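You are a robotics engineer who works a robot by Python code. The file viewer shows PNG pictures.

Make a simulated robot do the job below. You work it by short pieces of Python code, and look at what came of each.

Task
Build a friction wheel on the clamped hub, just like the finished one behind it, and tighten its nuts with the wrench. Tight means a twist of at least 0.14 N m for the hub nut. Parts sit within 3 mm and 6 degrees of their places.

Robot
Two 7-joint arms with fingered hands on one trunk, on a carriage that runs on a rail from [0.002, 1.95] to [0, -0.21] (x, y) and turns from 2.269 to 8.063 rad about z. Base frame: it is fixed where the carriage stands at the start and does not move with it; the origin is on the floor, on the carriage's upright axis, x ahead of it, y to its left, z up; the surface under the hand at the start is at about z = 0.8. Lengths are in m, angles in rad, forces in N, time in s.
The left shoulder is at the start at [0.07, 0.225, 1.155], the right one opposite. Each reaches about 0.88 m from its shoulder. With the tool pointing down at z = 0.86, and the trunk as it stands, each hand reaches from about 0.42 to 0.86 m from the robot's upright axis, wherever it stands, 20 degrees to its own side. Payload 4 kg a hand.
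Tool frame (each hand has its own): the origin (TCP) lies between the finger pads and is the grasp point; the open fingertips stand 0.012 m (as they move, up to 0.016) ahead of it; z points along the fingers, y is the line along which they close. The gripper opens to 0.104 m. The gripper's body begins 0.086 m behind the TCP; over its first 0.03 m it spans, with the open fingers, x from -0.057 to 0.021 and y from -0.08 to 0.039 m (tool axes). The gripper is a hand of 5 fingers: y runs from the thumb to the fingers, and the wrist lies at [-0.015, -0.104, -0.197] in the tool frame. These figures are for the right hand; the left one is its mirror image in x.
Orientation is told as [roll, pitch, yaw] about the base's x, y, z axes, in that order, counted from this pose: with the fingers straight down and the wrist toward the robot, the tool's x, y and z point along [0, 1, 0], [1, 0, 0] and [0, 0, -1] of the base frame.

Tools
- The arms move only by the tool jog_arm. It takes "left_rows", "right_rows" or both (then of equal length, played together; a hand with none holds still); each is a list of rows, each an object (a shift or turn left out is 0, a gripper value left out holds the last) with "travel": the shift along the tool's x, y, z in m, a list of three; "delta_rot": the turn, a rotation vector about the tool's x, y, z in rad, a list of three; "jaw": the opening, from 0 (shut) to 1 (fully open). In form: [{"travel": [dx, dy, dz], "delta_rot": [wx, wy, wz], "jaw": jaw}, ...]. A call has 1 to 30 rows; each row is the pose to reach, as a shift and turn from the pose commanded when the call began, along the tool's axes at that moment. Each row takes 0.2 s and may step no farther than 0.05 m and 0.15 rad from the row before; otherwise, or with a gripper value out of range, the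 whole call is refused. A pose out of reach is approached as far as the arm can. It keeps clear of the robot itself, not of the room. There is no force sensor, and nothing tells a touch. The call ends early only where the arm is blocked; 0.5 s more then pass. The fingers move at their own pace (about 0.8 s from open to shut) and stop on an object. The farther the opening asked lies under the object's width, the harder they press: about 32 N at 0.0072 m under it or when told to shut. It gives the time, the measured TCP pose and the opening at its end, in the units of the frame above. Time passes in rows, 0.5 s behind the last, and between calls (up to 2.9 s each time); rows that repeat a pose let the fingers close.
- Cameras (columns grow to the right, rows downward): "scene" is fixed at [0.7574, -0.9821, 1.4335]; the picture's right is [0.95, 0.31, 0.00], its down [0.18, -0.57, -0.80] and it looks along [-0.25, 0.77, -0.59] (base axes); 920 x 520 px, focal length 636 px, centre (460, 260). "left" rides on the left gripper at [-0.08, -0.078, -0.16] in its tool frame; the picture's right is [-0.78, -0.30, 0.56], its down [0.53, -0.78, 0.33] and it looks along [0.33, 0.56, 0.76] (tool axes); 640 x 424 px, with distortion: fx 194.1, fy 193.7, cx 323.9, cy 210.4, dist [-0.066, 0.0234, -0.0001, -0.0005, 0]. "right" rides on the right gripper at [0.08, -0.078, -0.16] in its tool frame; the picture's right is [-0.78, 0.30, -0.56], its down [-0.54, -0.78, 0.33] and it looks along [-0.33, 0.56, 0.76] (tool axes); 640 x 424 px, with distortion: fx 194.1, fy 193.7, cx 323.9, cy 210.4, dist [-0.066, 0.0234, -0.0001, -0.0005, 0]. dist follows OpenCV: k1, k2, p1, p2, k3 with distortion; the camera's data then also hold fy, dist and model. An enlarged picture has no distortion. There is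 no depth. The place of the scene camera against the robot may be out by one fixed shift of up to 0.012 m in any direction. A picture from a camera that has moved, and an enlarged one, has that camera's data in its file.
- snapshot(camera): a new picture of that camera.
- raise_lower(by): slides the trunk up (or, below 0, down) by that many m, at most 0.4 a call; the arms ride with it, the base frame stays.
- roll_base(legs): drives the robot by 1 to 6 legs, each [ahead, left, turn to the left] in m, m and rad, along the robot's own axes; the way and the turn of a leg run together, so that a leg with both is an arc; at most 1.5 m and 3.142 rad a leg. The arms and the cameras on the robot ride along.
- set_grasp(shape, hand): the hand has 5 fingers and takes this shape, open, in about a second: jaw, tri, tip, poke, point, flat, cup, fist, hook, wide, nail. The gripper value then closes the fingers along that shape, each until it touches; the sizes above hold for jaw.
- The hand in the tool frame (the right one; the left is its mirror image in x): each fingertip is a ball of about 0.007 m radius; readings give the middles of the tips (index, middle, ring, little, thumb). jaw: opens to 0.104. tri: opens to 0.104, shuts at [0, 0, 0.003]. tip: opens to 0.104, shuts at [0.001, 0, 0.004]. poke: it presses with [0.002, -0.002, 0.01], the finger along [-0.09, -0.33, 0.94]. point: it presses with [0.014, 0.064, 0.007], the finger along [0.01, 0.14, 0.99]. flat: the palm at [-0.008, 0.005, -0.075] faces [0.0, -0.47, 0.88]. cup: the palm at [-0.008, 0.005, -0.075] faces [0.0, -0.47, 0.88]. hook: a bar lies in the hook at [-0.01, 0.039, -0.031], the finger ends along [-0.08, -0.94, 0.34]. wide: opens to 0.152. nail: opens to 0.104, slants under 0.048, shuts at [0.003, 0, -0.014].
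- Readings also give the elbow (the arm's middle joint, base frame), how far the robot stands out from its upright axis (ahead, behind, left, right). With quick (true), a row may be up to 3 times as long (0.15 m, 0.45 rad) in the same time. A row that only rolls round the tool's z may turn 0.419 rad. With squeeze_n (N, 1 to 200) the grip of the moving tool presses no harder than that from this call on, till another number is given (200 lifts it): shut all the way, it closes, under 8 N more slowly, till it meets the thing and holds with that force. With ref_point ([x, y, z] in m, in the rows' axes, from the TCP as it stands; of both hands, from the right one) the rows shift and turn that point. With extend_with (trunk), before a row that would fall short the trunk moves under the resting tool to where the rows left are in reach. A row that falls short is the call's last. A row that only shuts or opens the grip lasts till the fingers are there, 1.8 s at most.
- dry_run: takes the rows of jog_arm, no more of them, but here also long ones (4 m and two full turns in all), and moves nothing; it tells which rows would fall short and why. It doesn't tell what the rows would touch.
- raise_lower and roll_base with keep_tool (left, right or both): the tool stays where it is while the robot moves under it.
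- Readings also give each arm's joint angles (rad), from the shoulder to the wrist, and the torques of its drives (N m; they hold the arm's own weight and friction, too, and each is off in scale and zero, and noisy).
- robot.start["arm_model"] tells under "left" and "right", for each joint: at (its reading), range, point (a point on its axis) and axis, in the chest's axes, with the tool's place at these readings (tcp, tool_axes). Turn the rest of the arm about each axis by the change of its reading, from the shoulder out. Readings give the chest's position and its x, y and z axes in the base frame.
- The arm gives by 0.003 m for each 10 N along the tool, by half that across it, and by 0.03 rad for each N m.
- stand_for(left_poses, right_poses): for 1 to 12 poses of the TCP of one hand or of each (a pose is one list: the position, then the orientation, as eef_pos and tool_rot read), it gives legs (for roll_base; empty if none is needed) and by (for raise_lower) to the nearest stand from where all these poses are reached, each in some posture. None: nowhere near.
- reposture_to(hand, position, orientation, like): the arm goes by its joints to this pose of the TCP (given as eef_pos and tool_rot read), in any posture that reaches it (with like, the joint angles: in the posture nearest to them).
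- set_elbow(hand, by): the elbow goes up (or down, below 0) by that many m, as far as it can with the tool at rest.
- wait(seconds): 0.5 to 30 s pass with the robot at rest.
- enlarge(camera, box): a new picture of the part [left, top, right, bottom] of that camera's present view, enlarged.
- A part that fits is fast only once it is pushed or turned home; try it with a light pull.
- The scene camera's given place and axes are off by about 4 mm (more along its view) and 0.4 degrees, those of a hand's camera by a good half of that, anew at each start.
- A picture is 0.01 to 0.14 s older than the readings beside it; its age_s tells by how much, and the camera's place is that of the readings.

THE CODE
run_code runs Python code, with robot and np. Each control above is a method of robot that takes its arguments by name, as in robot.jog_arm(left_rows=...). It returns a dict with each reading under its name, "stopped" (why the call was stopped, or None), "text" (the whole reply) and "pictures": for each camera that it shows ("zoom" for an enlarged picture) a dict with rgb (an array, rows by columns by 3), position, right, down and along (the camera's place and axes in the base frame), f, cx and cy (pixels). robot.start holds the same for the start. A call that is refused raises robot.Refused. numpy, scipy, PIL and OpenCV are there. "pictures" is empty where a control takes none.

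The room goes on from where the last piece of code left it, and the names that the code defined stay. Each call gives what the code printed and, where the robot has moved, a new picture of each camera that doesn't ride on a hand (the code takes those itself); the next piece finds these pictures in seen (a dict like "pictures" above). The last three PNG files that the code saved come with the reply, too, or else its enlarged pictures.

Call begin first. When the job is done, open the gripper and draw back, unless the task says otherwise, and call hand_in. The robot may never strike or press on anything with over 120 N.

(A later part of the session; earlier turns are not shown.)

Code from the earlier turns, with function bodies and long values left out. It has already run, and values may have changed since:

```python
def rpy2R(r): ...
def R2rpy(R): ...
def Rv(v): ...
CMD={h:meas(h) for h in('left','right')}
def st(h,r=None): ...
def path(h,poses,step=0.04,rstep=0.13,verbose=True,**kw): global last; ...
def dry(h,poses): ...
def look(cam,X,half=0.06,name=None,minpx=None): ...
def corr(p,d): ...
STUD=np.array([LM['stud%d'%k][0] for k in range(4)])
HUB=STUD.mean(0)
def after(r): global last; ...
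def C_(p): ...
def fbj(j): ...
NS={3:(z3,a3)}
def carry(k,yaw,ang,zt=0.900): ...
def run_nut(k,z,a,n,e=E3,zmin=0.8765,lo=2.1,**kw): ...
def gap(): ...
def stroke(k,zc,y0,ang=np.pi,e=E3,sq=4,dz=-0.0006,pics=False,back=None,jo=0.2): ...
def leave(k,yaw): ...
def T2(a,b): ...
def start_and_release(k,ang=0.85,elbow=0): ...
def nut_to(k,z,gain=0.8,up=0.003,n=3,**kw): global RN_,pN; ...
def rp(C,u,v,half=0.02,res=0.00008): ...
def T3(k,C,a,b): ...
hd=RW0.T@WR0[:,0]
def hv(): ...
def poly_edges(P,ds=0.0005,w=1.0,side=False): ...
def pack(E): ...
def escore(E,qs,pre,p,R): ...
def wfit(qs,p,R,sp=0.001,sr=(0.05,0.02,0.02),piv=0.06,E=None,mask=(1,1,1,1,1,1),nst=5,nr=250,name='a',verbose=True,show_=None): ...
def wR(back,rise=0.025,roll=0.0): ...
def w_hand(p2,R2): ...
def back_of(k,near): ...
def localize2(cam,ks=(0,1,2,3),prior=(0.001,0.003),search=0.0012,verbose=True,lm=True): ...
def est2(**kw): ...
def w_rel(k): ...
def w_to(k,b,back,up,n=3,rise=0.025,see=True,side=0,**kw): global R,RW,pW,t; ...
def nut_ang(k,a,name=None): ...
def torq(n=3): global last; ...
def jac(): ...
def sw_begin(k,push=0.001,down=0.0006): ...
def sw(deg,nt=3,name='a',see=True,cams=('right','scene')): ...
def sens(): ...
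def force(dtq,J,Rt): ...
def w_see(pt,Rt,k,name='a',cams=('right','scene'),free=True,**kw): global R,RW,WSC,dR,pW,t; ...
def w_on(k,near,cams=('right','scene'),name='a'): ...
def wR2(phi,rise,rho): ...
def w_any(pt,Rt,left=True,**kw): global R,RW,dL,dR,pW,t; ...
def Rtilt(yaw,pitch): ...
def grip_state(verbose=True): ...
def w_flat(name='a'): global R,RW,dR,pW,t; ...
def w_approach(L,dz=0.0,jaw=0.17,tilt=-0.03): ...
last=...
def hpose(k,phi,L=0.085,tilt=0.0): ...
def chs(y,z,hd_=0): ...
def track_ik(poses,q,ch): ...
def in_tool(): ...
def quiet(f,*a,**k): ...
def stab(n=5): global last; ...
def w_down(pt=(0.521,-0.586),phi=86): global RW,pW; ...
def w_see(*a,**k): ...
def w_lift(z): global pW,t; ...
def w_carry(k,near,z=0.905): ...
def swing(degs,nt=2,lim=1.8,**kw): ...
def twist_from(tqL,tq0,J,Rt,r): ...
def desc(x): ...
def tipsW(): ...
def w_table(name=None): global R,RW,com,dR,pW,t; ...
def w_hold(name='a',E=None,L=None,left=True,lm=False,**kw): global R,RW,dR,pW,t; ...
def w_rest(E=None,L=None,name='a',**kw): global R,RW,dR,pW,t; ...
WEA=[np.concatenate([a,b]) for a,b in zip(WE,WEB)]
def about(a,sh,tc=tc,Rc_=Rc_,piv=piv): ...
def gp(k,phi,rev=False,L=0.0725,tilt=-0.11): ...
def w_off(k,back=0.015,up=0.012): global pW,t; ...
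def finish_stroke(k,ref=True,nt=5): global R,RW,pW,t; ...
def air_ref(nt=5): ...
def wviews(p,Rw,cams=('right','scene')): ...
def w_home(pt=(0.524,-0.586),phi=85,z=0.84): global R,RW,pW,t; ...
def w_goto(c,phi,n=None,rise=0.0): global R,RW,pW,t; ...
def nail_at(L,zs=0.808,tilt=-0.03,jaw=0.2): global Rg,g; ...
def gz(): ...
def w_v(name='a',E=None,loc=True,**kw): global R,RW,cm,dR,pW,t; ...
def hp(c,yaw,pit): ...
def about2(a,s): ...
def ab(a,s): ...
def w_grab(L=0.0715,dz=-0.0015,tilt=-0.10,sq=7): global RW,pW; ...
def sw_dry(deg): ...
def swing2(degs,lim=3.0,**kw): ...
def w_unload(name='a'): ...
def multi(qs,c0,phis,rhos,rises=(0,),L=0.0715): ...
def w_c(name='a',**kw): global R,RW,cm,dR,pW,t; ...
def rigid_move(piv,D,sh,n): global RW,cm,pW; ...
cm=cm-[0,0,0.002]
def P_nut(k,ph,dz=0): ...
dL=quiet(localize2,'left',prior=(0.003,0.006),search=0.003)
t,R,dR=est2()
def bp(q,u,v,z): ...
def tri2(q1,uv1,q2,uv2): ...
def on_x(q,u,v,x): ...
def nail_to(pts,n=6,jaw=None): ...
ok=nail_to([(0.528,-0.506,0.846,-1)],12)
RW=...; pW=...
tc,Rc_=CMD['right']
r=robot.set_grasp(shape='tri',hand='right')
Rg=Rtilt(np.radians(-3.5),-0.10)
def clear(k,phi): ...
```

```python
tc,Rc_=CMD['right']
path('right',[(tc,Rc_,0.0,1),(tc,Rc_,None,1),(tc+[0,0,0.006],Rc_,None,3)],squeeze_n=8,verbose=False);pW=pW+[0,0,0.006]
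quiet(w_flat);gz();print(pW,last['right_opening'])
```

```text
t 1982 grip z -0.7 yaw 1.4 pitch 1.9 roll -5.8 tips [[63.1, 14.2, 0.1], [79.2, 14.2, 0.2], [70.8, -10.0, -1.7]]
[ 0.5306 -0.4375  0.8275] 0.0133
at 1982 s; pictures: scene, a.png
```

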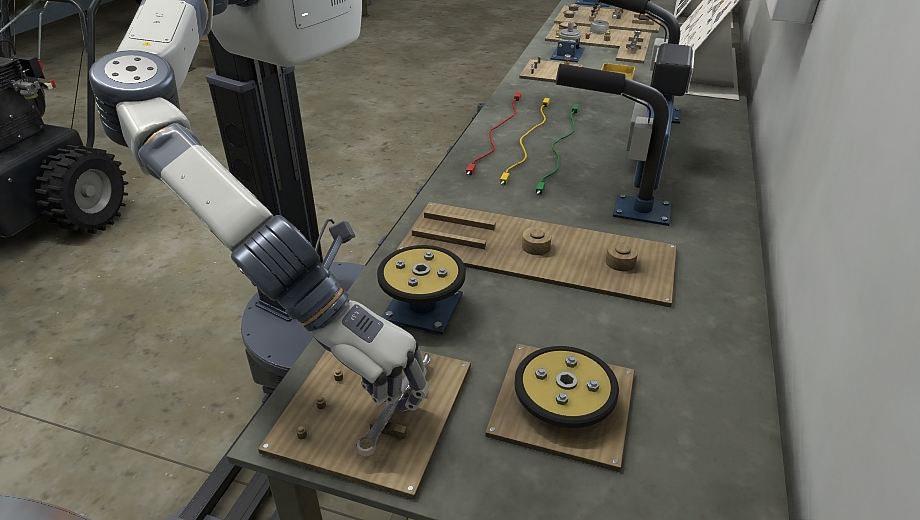

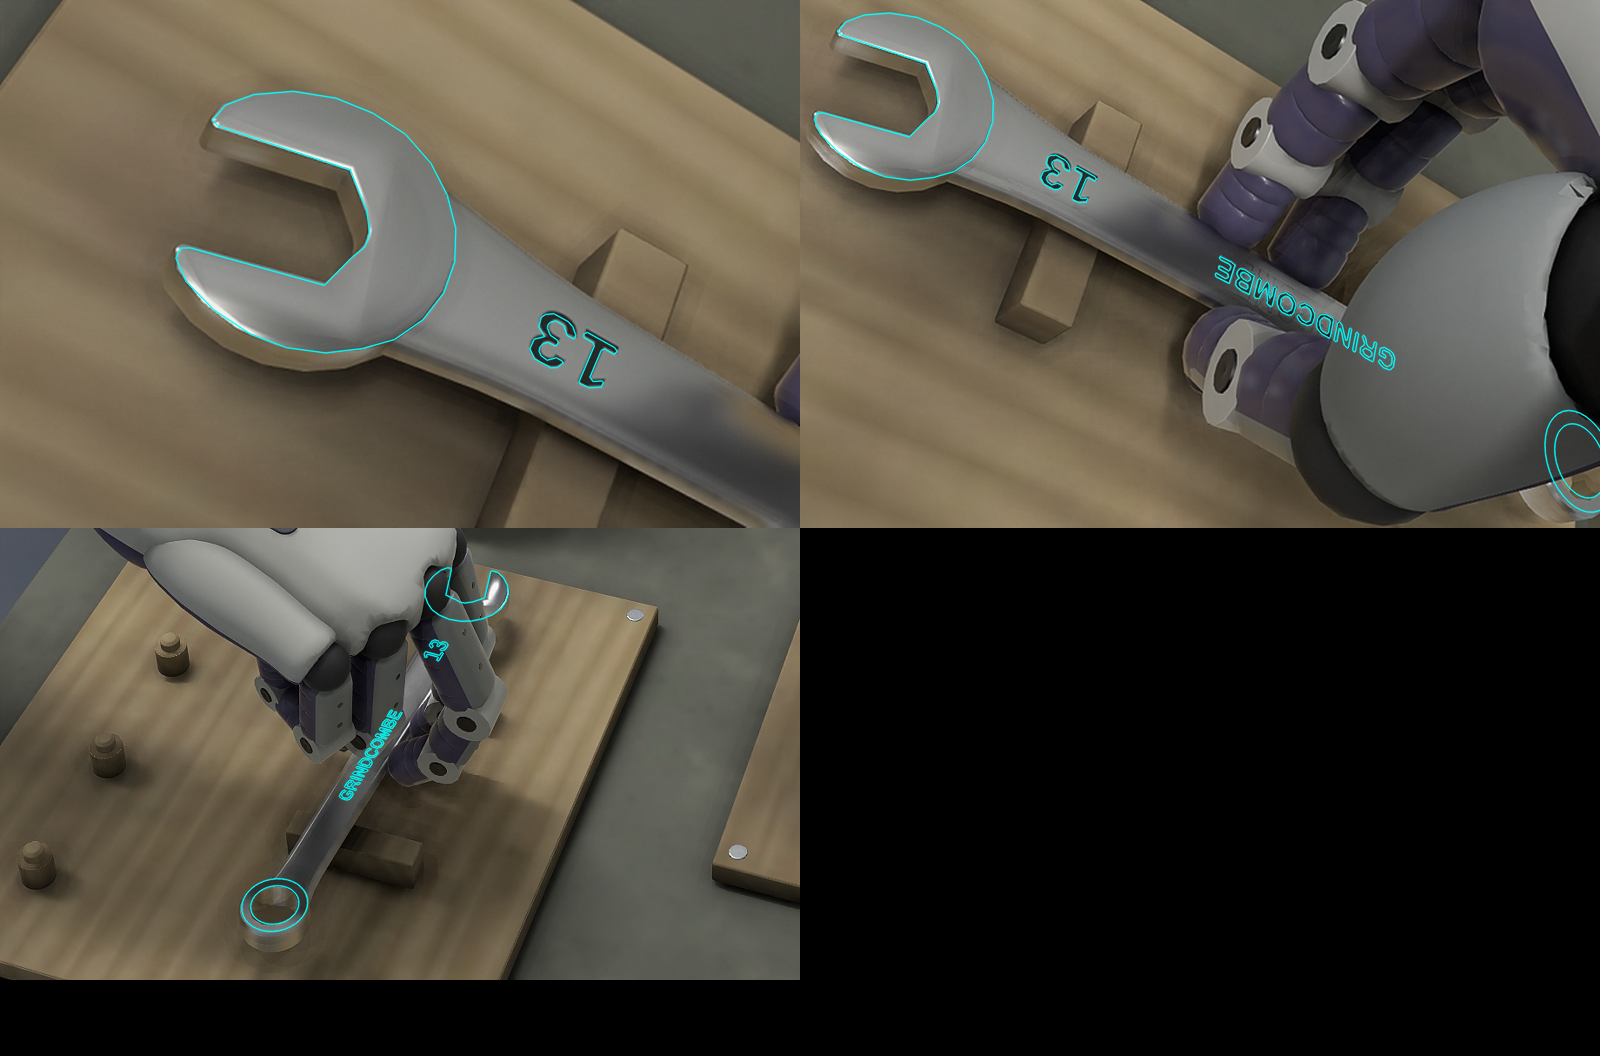

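```python
tc,Rc_=CMD['right']
path('right',[(tc-[0,0,0.005],Rc_,None,3),(tc-[0,0,0.005],Rc_,0.22,2)],verbose=False);pW[2]=0.8249;RW=wR2(np.arctan2(*(RW@hd)[1::-1]),0,0)
quiet(w_flat);gz();print(last['right_fingertips'])
w_grab(L=0.0715,dz=-0.002,tilt=-0.10,sq=7);print(last['right_fingertips'])
```

```text
t 1984 grip z -0.4 yaw 1.1 pitch 0.2 roll -5.0 tips [[62.6, 18.8, -0.1], [79.8, 19.1, 0.5], [70.4, -18.4, -2.0]]
[[0.009, 0.0181, 0.0039], [-0.0082, 0.0188, 0.0033], [-0.0252, -0.0067, -0.0554], [-0.0372, -0.008, -0.063], [0.0005, -0.019, 0.0026]]
   t 1986 grip z -1.1 yaw 0.2 pitch 0.3 roll -4.9 tips [[61.6, 18.0, -0.8], [78.8, 18.6, -0.3], [70.0, -19.1, -2.8]]
   t 1988 grip z -3.7 yaw 0.2 pitch 0.3 roll -4.5 tips [[64.6, 8.6, -3.7], [81.2, 9.6, -2.3], [71.1, -7.2, -3.4]]
opening 0.0083
[[0.008, 0.0078, 0.0033], [-0.0085, 0.009, 0.0019], [-0.025, -0.0056, -0.0631], [-0.0365, -0.0085, -0.069], [0.0015, -0.0079, 0.0018]]
at 1988 s; pictures: scene, a.png
```

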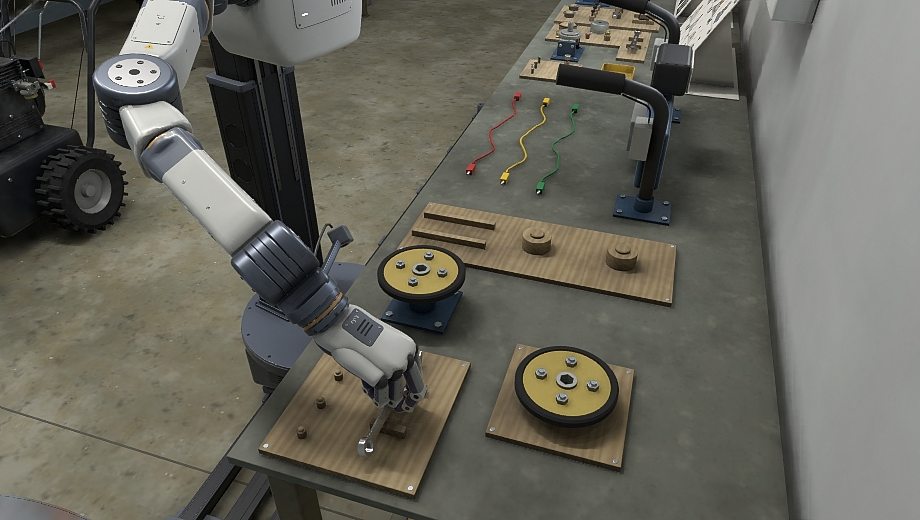

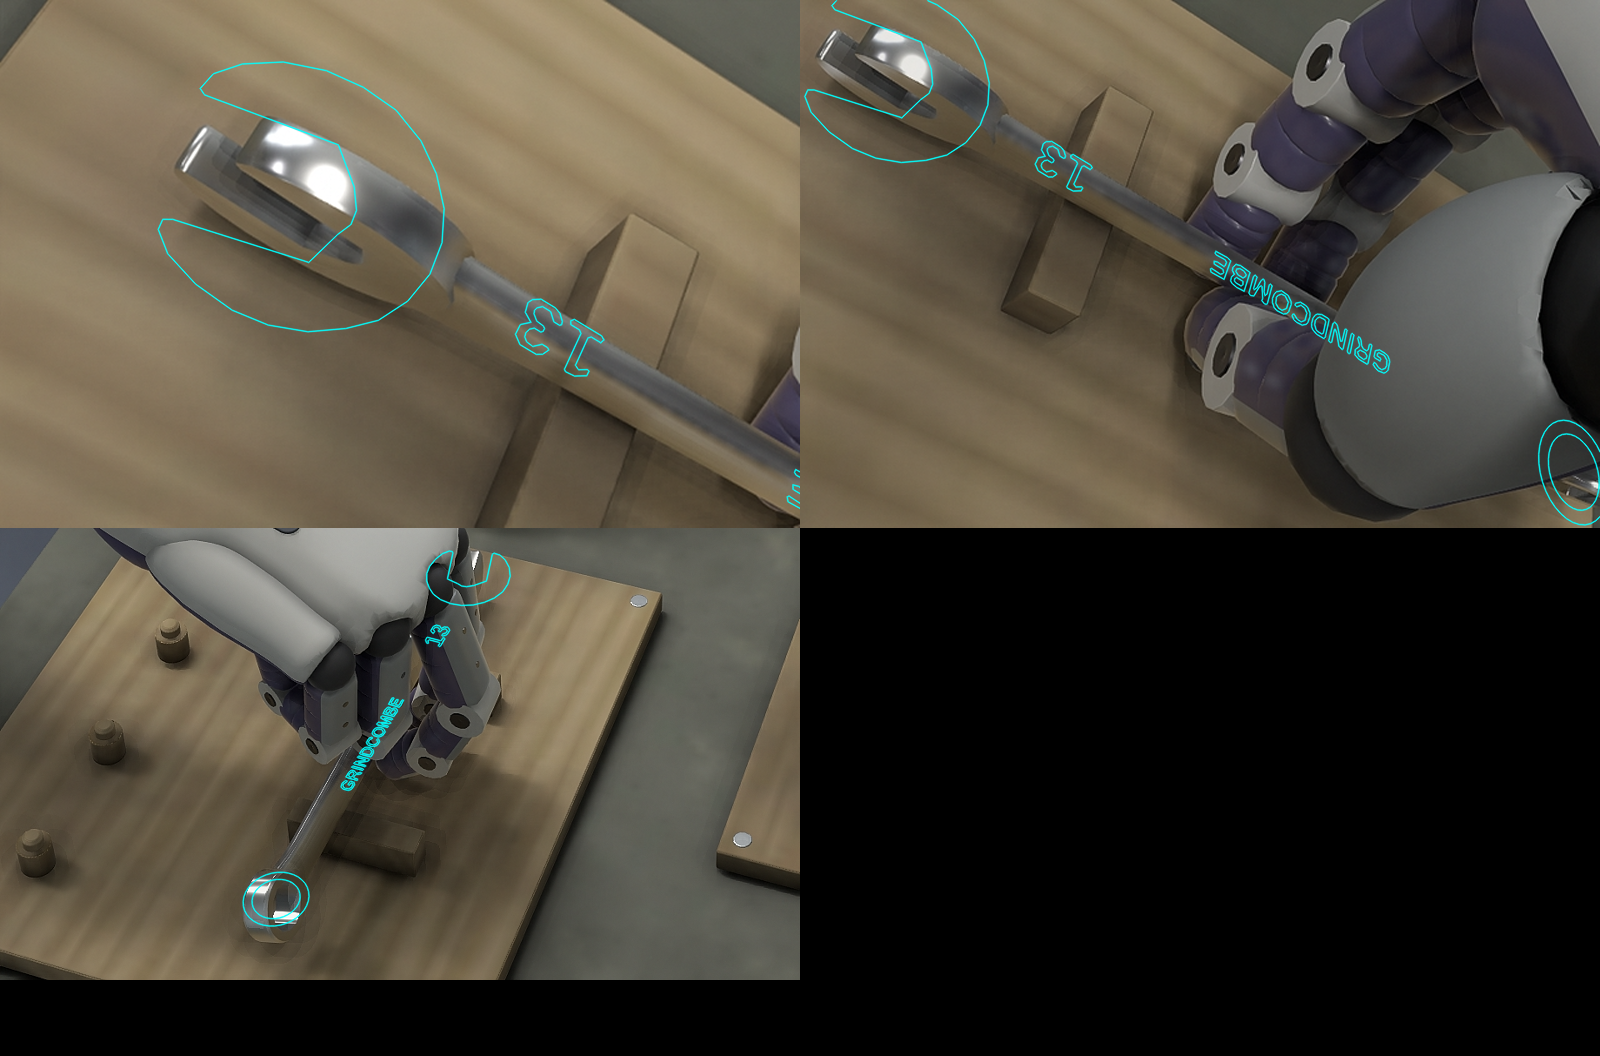

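```python
ph=np.arctan2(*(RW@hd)[1::-1]);c0=tipsW()[[0,1,4,4]].mean(0)+[0,0,0.004]
qs=[C_(look('scene',c0,0.065)),corr(look('right',c0+[0,0.04,0],0.055),dR),corr(look('left',c0+[0,0.02,0],0.08),dL)]
pW,RW=multi(qs,c0,[np.degrees(ph)],[-55,-70,-85,-100])
w_c(nuts=False);print(np.round(tipsW()[[0,1,4]],4))
```

```text
score 1.9579745893230396
t 1988 jaw [ 0.5276 -0.441   0.8254] com [ 0.5221 -0.5133  0.8254] phi -92.8 rise 1.3 rho -51.1 tips [[-13.3, 11.4, 7.4], [3.3, 11.2, 9.0], [-6.7, 1.7, -5.0]]
[[ 0.5357 -0.5008  0.8209]
 [ 0.536  -0.5173  0.8224]
 [ 0.5196 -0.5066  0.8208]]
at 1988 s; pictures: a.png
```

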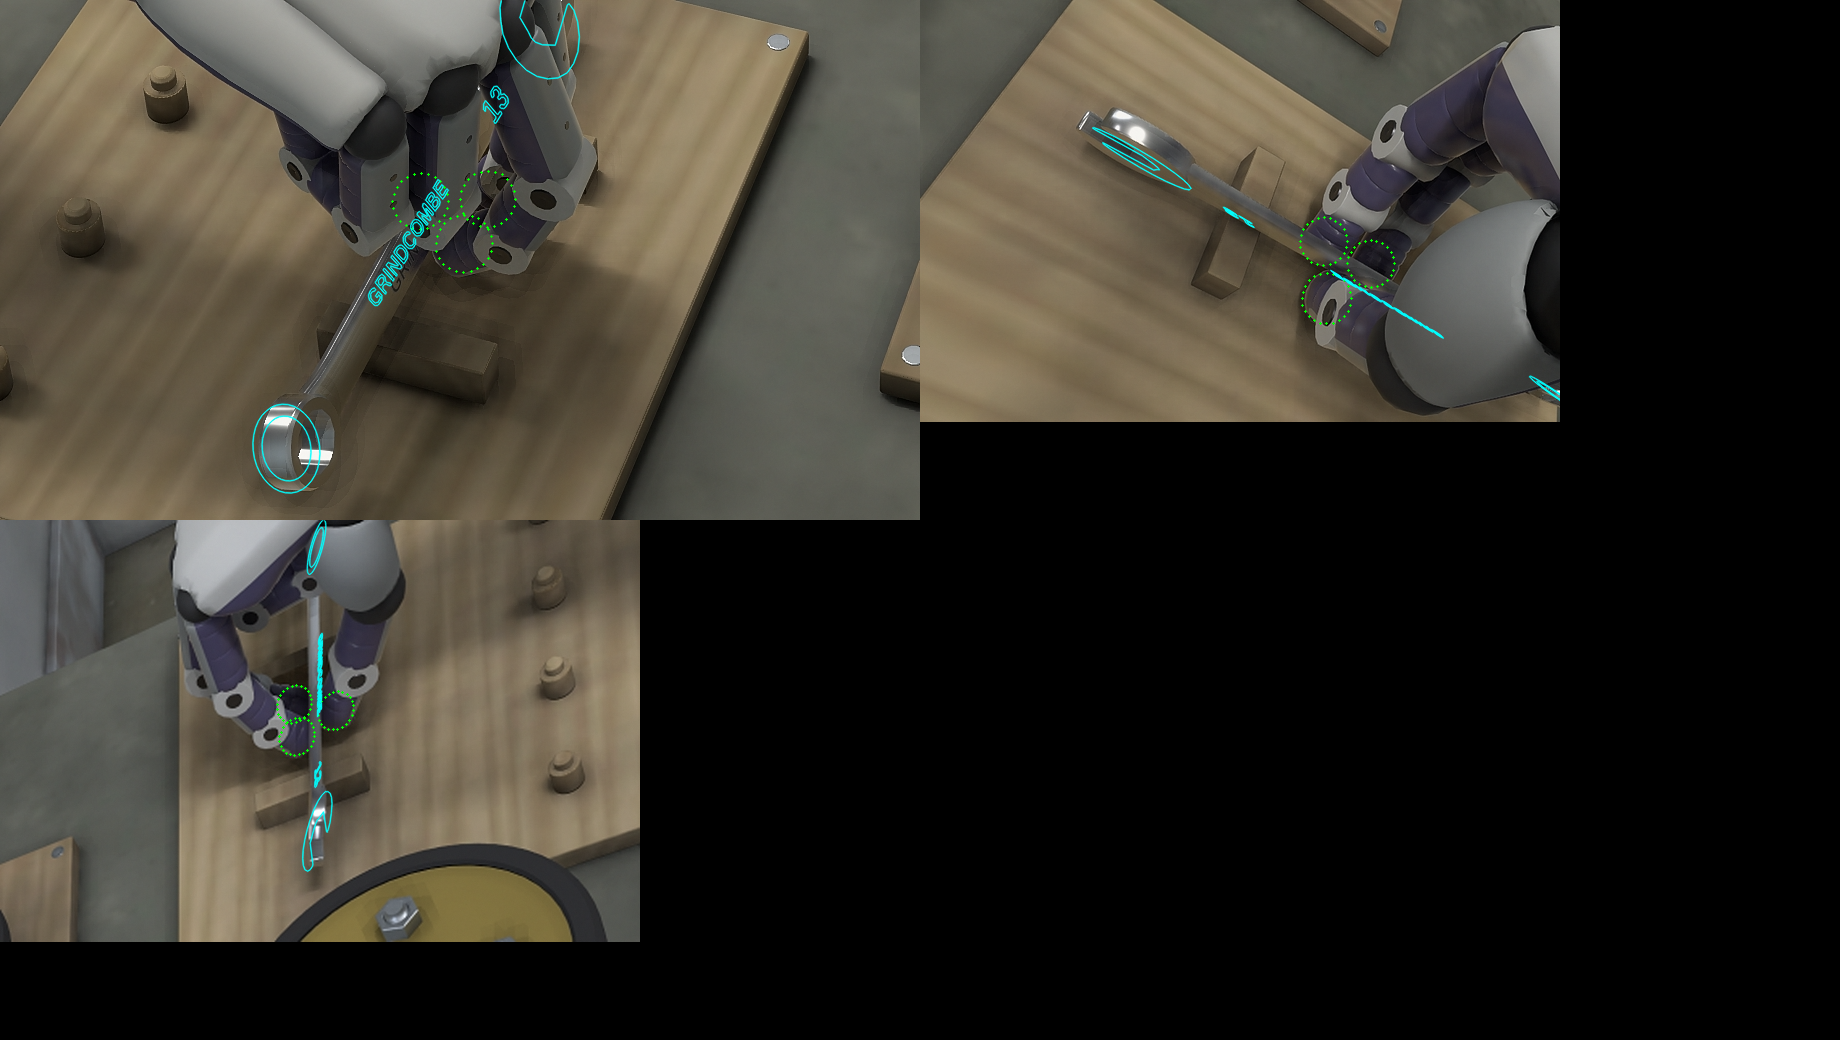

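```python
RW=wR2(ph,0.01,np.radians(-77));cm=np.array([0.5268,-0.511,0.8255]);pW=cm-RW@hd*0.0725+RW[:,2]*0.0026
ok=rigid_move(np.array([0.528,-0.51,0.8198]),Rv(np.array([0,1,0])*-0.28),[0,0,0.0005],6)
st('right');tc,Rc_=CMD['right'];rpy=R2rpy(Rc_)
P=[]
for j,pi,dx,dz in [(0.06,rpy[1],0.0,0.0005),(0.11,-0.33,-0.001,0.001),(0.16,-0.24,-0.0015,0.001),(0.22,-0.14,-0.001,0.001)]:
    P.append((tc+[dx,0,dz],rpy2R([0,pi,rpy[2]]),j,2))
path('right',P)
RW=wR2(ph,0,0);pW=np.array([0.524,-0.511,0.8249])-RW@hd*0.0725
w_v(E=WEA,sp=0.002,sr=(0.15,0.02,0.04))
```

```text
right t 1989.6 p [ 0.5266 -0.5083  0.8257] rpy [ 0.013 -0.381 -0.046] open 0.0086 err mm [-0.5  0.6 -0.4] er [ 0.001 -0.001 -0.001] q [0.885, 1.047, -1.089, 0.916, 2.29, -0.438, -1.054] 
right t 1991.6 p [ 0.5262 -0.5079  0.8256] rpy [-0.003 -0.145 -0.046] open 0.023 err mm [ 0.1  1.  -1.5] er [-0.003 -0.005 -0.002] q [1.147, 1.002, -1.4, 0.838, 2.025, -0.581, -0.696] 
t 1992 jaw [ 0.5165 -0.4388  0.8246] com [ 0.5208 -0.5112  0.8225] phi -86.6 rise 0.4 rho 1.9 tips [[-10.4, 25.2, -0.1], [8.6, 23.5, 1.5], [-4.6, -12.4, -3.5]]
at 1992 s; pictures: scene, a.png
```

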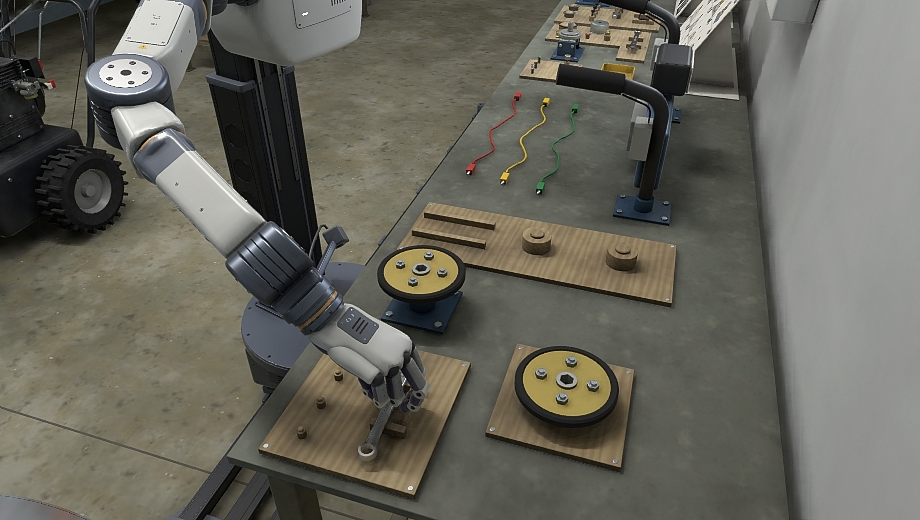

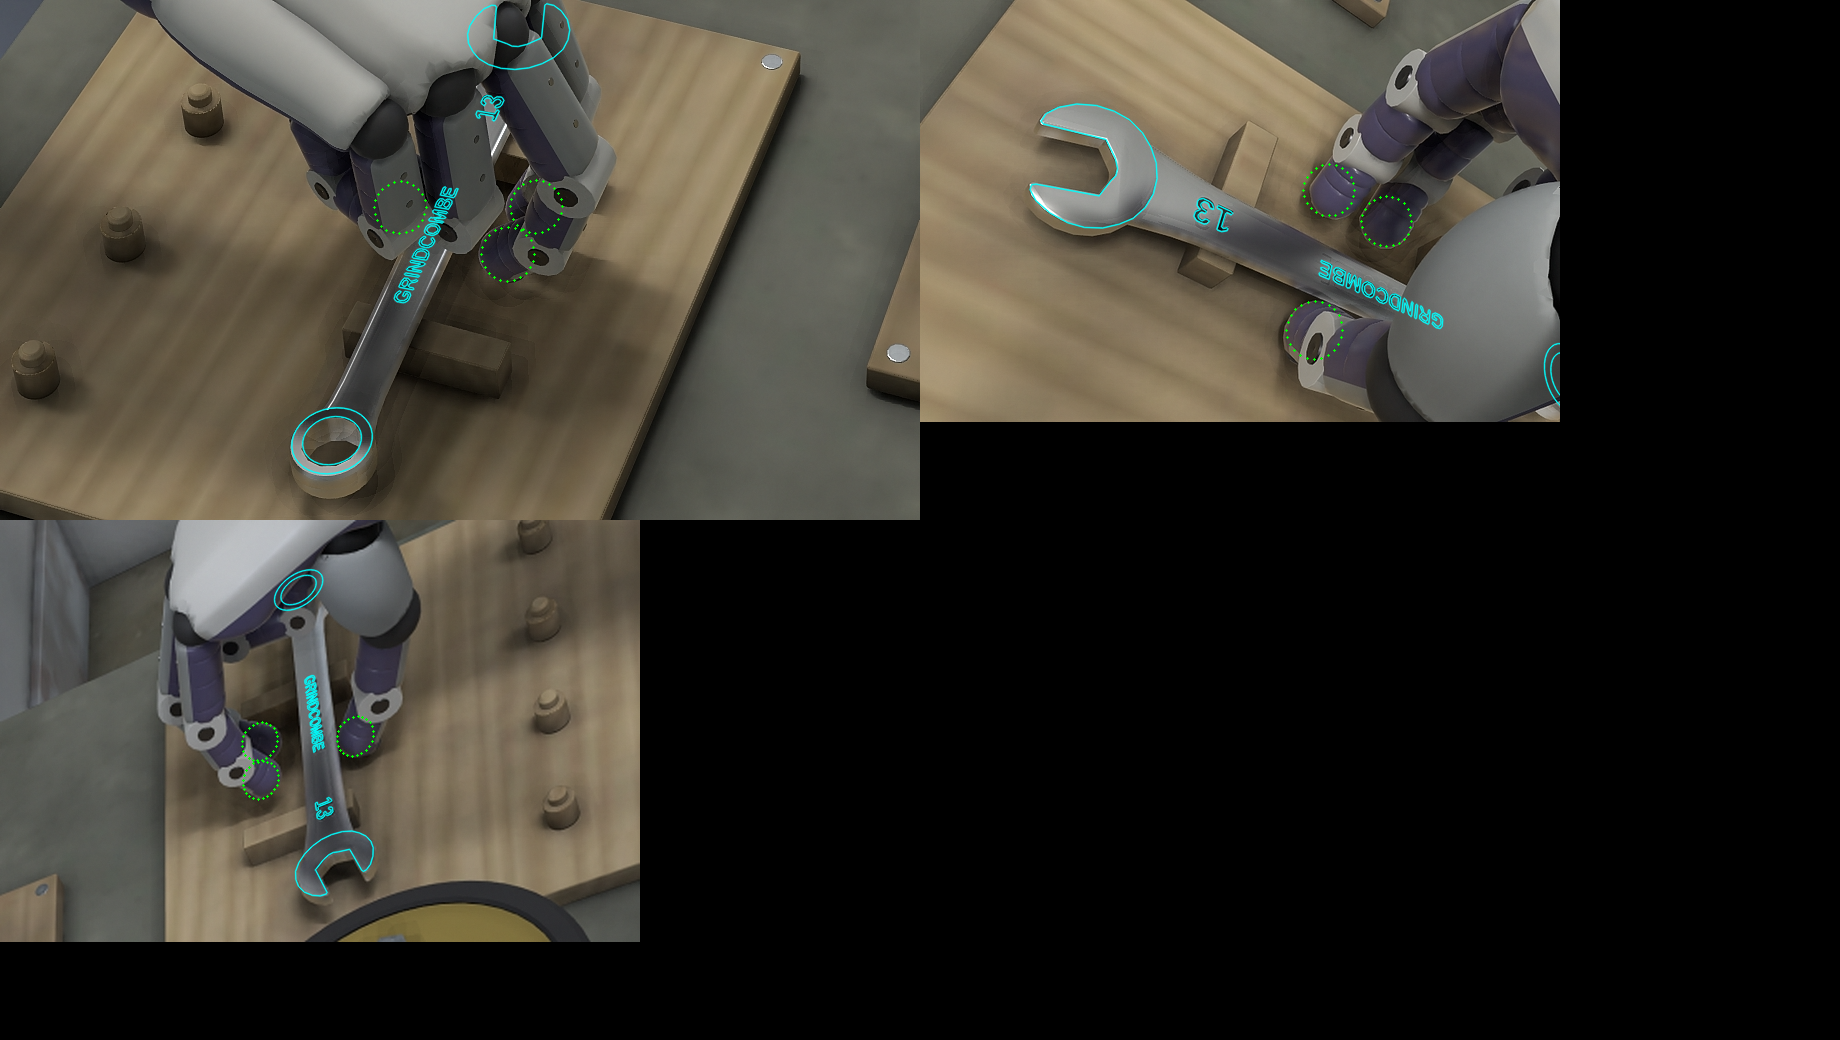

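```python
def w_grab2(L=0.0712,h0=-0.0015,s0=0.0012,tilt=-0.078,sq=7,close=True):
    global pW,RW
    for it in range(6):
        hw=RW@hd;phi=np.arctan2(hw[1],hw[0]);Rg=Rtilt(phi+np.pi/2,tilt);tc,Rc_=CMD['right']
        F=np.array(last['right_fingertips'])[[0,1,4,4]].mean(0)
        c=np.r_[(pW+hw*L)[:2],(pW+hw*L)[2]-0.0026+h0]+s0*np.array([-hw[1],hw[0],0])
        g=c-Rg@F+(tc-t)
        if it==0 and tc[2]>g[2]+0.006: path('right',[(np.r_[g[:2],tc[2]],Rg,0.2,3)],verbose=False)
        path('right',[(g+[0,0,0.0015],Rg,None,2),(g,Rg,None,2)],verbose=False);quiet(w_flat);gz()
        W=grip_state(False);m=W[[0,1,2,2]].mean(0)
        if abs(m[2]-h0)<0.00035 and abs(m[0]-L)<0.0015 and abs(m[1]-s0)<0.0007: break
    if not close: return
    tc,Rc_=CMD['right'];path('right',[(tc,Rc_,0.15,2),(tc,Rc_,0.0,1),(tc,Rc_,None,2)],squeeze_n=sq,verbose=False)
    quiet(w_flat);gz();print('opening',last['right_opening'],last['right_fingertips'])
quiet(w_flat);w_grab2()
```

```text
t 1993 grip z -0.4 yaw 0.2 pitch 0.2 roll -3.7 tips [[62.1, 18.6, -1.0], [81.2, 18.9, 0.6], [71.8, -18.4, -2.5]]
   t 1994 grip z -0.4 yaw 0.2 pitch 0.3 roll -3.7 tips [[61.6, 19.7, -0.9], [80.7, 20.1, 0.6], [71.3, -17.2, -2.5]]
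   t 1996 grip z -1.1 yaw 1.2 pitch 0.2 roll -4.8 tips [[63.2, 13.9, -2.1], [79.9, 13.5, -0.9], [71.5, -10.3, -0.6]]
opening 0.0112 [[0.0083, 0.0109, 0.0048], [-0.0084, 0.011, 0.0035], [-0.0253, -0.0077, -0.0614], [-0.0357, -0.0074, -0.0677], [-0.0005, -0.0129, 0.0012]]
at 1996 s; pictures: scene, a.png
```

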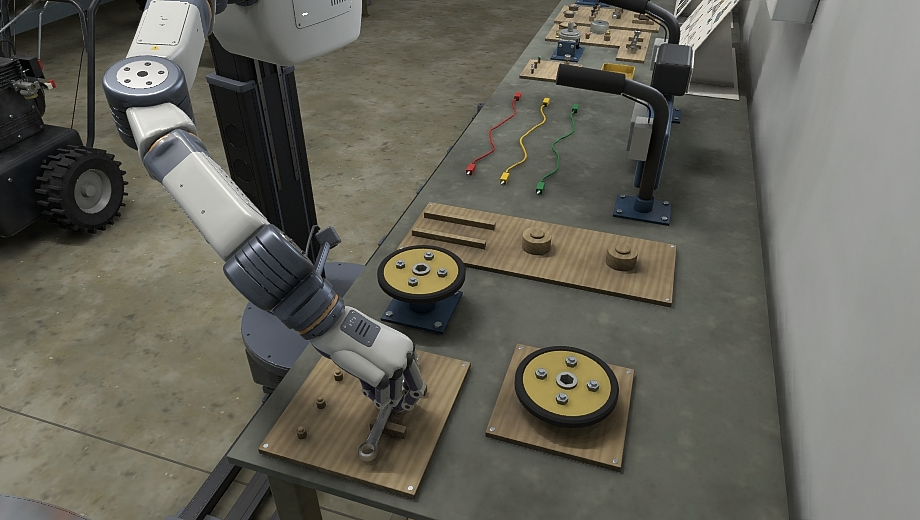

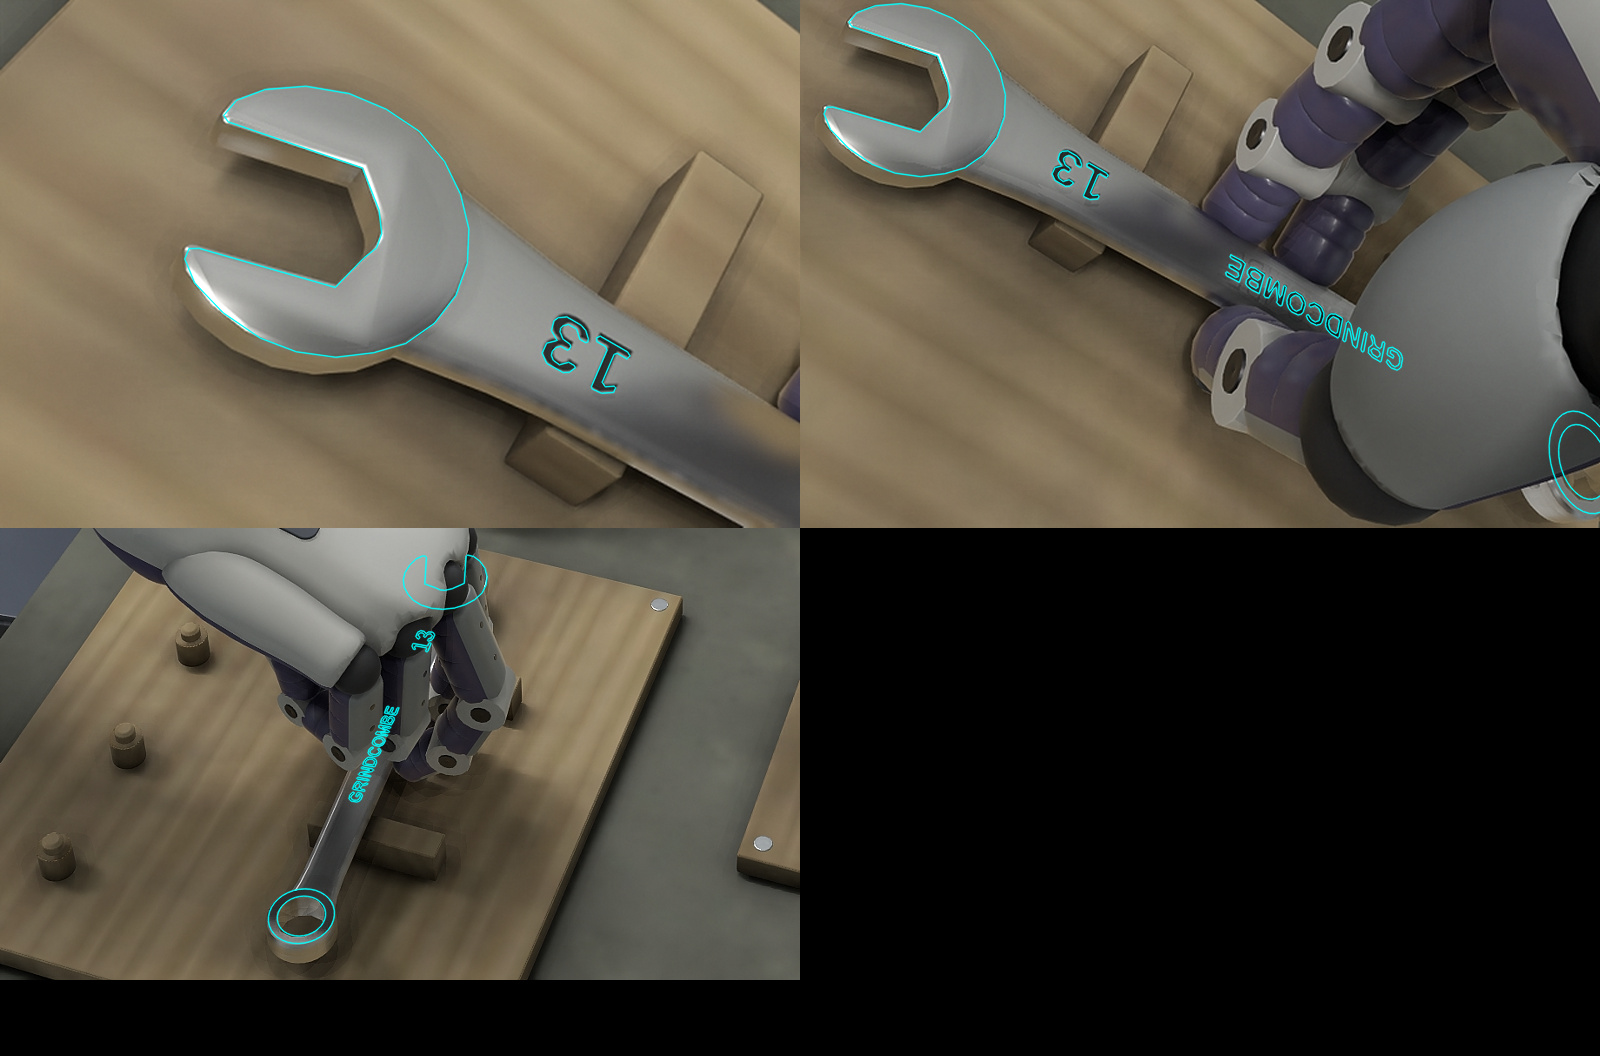

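```python
tc,Rc_=CMD['right']
path('right',[(tc,Rc_,0.0,1),(tc+[0,0,0.006],Rc_,None,3)],squeeze_n=8,verbose=False);pW=pW+[0,0,0.006]
quiet(w_flat);gz();print(pW,last['right_opening'])
path('right',[(tc+[0,0,0.006],Rc_,None,12)],verbose=False)
quiet(w_flat);gz();print(pW,last['right_opening'])
```

```text
t 1997 grip z -0.9 yaw 2.0 pitch 2.4 roll -4.1 tips [[63.2, 13.8, -1.7], [79.9, 13.3, -1.2], [70.8, -10.4, -1.7]]
[ 0.5135 -0.439   0.8273] 0.0104
   t 2000 grip z -0.6 yaw 1.6 pitch 0.7 roll -4.3 tips [[63.1, 13.6, -1.7], [80.5, 13.9, -1.7], [70.9, -10.6, -1.4]]
[ 0.5141 -0.4391  0.8298] 0.0093
at 2000 s; pictures: scene, a.png
```

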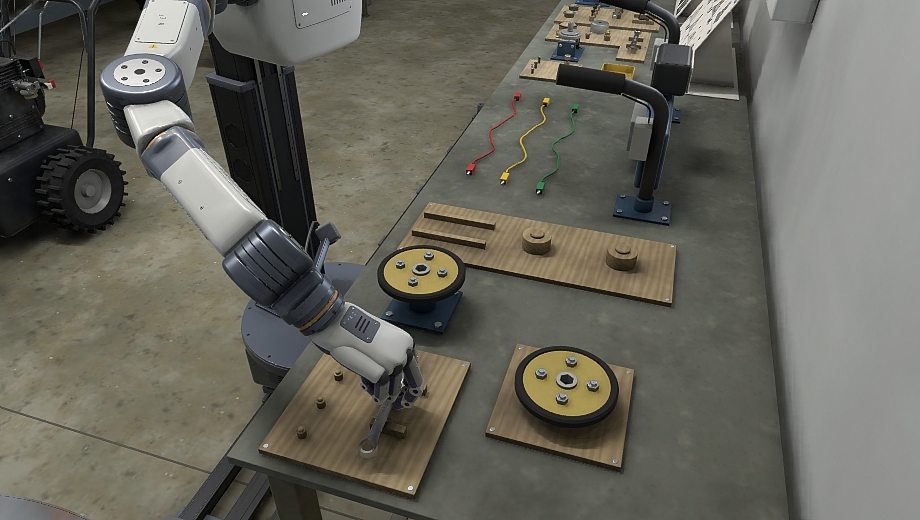

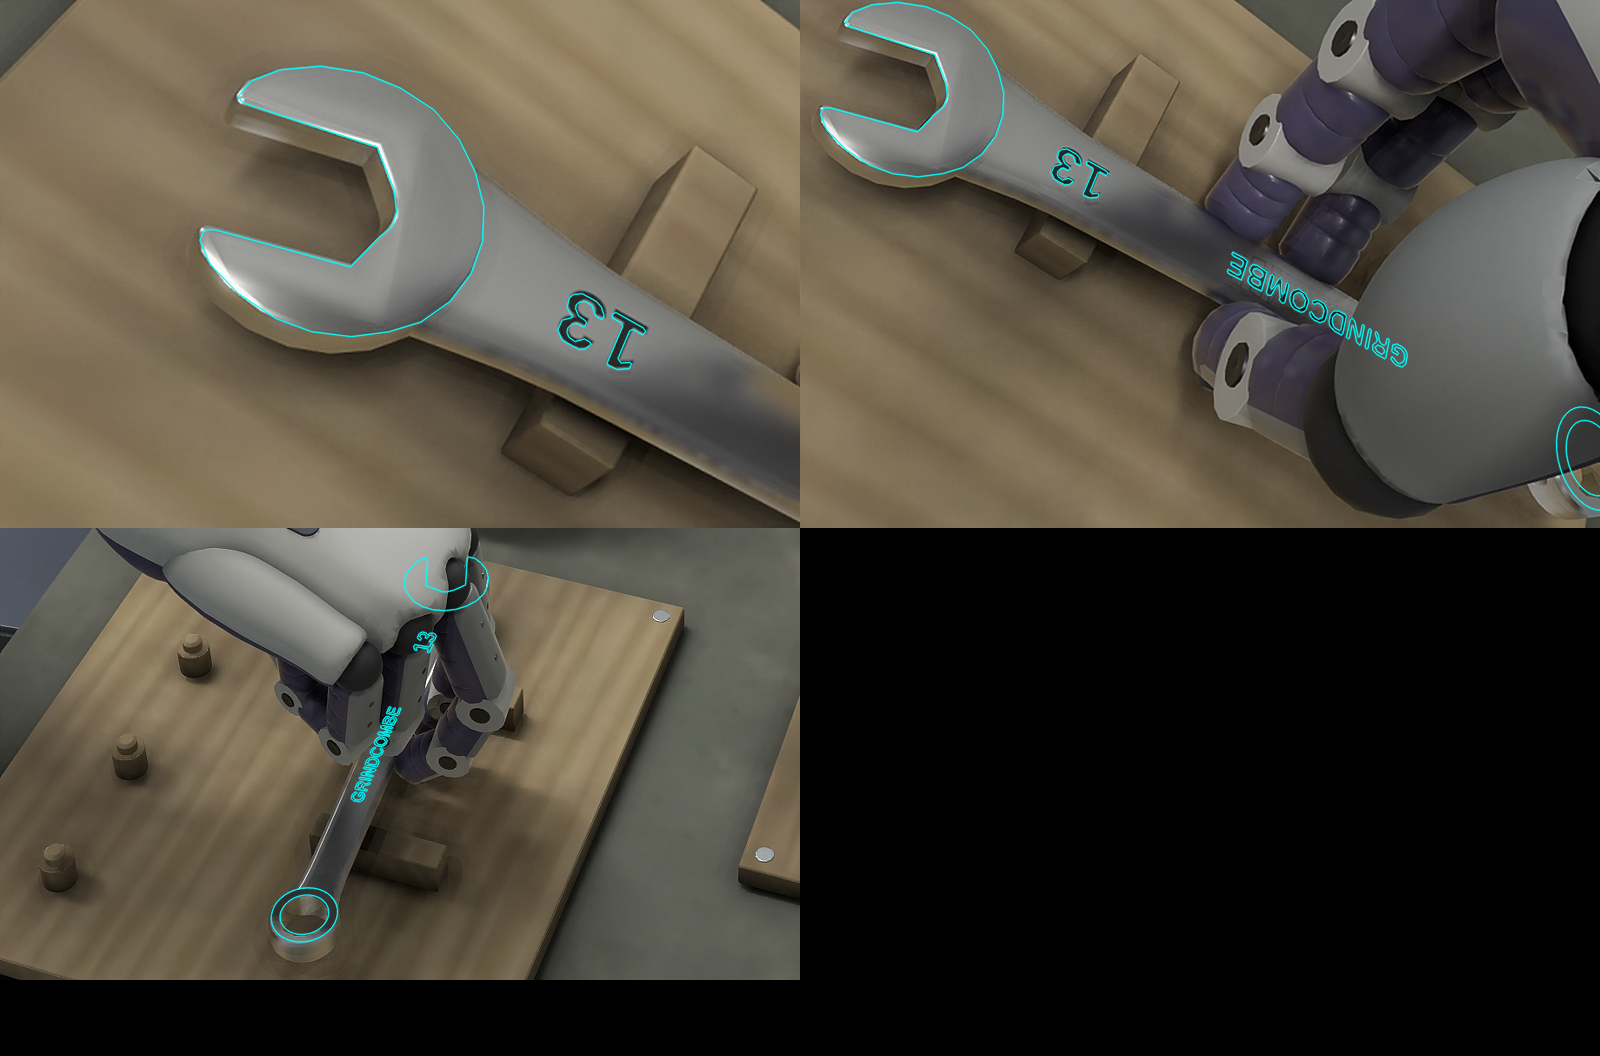

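```python
for i in range(2):
    path('right',[(CMD['right'][0],CMD['right'][1],None,10)],verbose=False)
    quiet(w_flat);gz();print(pW,last['right_opening'])
```

```text
t 2002 grip z -0.6 yaw 1.6 pitch 0.5 roll -4.3 tips [[63.1, 13.7, -1.7], [80.5, 13.9, -1.8], [70.9, -10.5, -1.5]]
[ 0.514  -0.4391  0.83  ] 0.0093
   t 2004 grip z -0.6 yaw 1.6 pitch 0.6 roll -4.3 tips [[63.1, 13.7, -1.7], [80.5, 13.9, -1.7], [70.9, -10.5, -1.5]]
[ 0.514  -0.4391  0.8299] 0.0093
at 2004 s; pictures: scene, a.png
```

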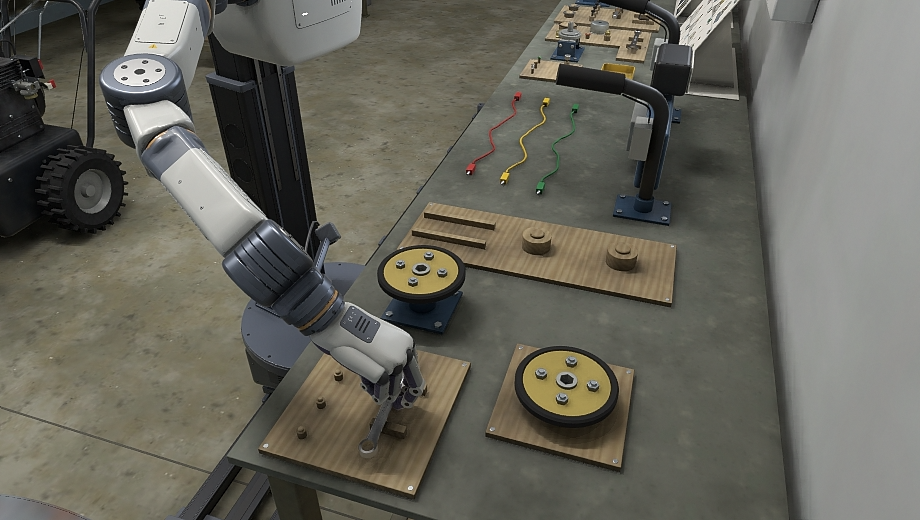

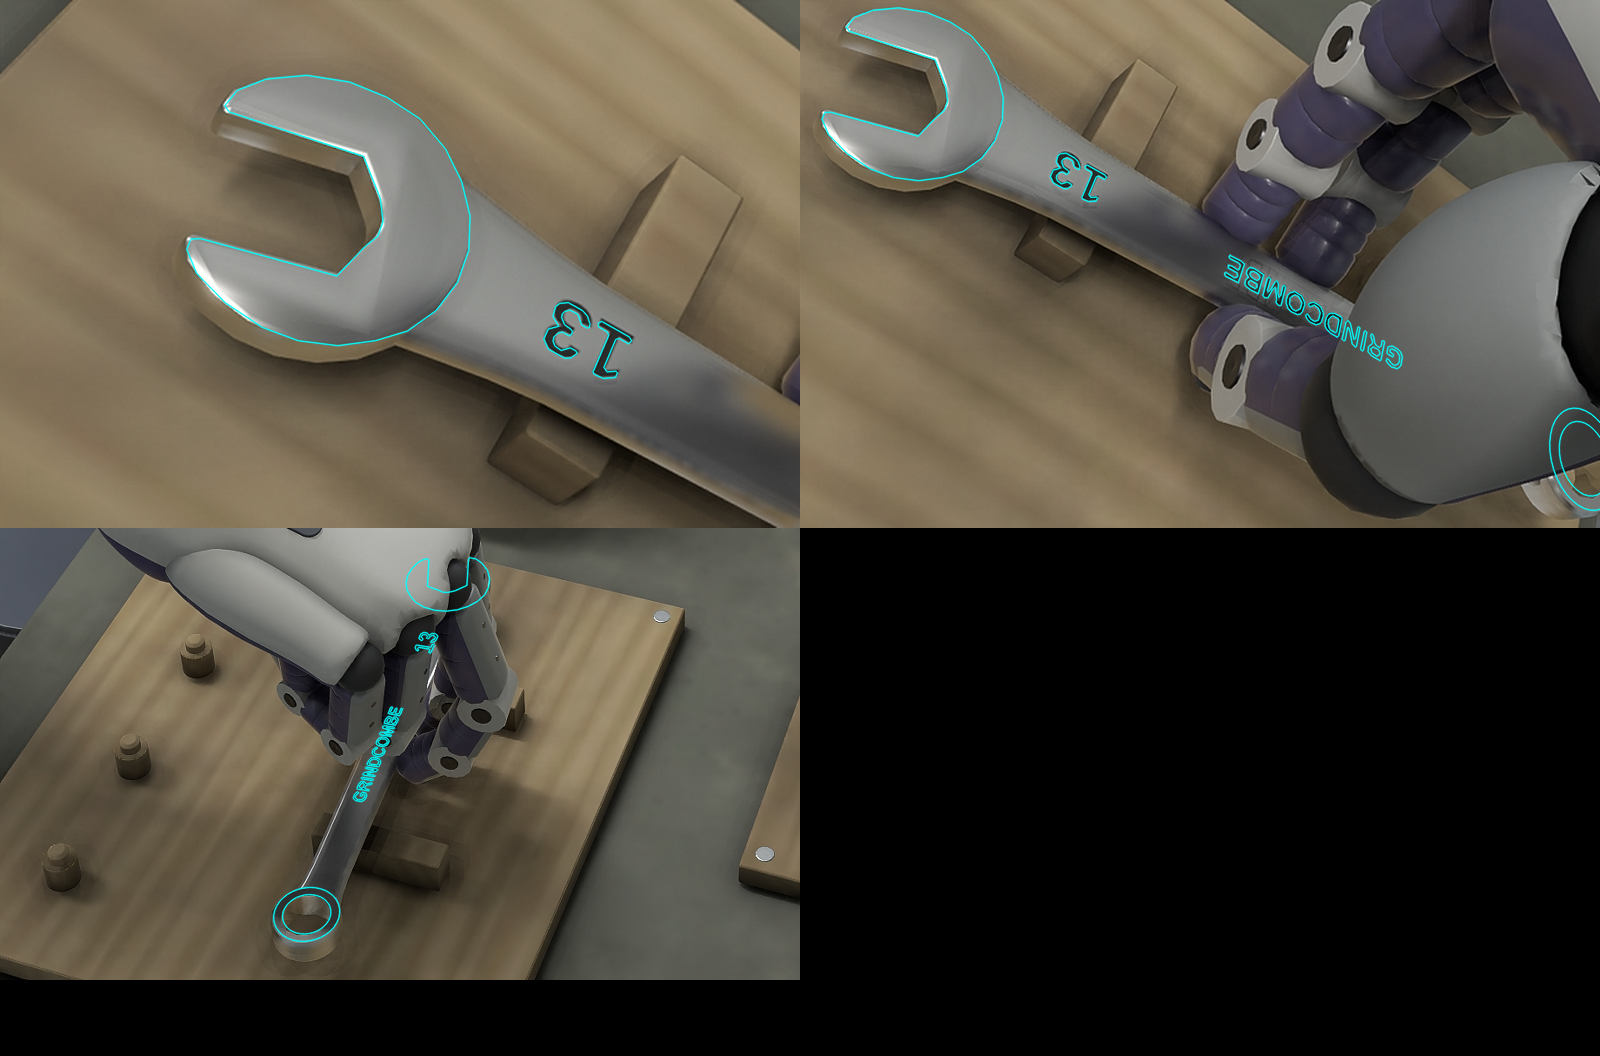

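```python
w_carry(0,235);r_=w_on(0,235);print(r_,WSC,np.degrees(NS[0][1]))
```

```text
insert at 235.9
right t 2009.6 p [ 0.3956 -0.3731  0.8933] rpy [-0.008 -0.077 -0.874] open 0.0092 err mm [ 0.7  1.1 -1.6] er [-0.002 -0.008 -0.001] q [1.354, 1.361, -1.639, 2.011, 0.661, -1.222, 1.518] 
   t 2010 jaw back 16.6 side 0.2 up 15.7 ang 0.2 | rise 1.5 roll 0.7 | grip z -0.3 yaw 1.7 pitch 1.0 roll -3.7 sc 1.14
right t 2011.2 p [ 0.3972 -0.3706  0.8796] rpy [-0.009 -0.057 -0.875] open 0.0092 err mm [ 1.3  1.3 -0.7] er [ 0.002 -0.001  0.003] q [1.33, 1.344, -1.644, 1.988, 0.66, -1.206, 1.529] 
   t 2011 jaw back 14.3 side -0.4 up 1.1 ang 0.2 | rise 1.8 roll -0.2 | grip z -0.2 yaw 1.7 pitch 1.3 roll -3.5 sc 1.14
right t 2012.8 p [ 0.404  -0.3598  0.8798] rpy [ 0.001 -0.067 -0.885] open 0.0092 err mm [0.3 0.8 0.7] er [-0.001 -0.007 -0.004] q [1.319, 1.311, -1.639, 1.993, 0.639, -1.232, 1.573] 
   t 2013 jaw back 0.7 side -0.2 up 0.8 ang 0.1 | rise 0.9 roll -0.2 | grip z -0.2 yaw 2.1 pitch 0.8 roll -4.1 sc 1.13
True 1.1320136182969256 25.8942961502516
at 2013 s; pictures: scene, a.png
```

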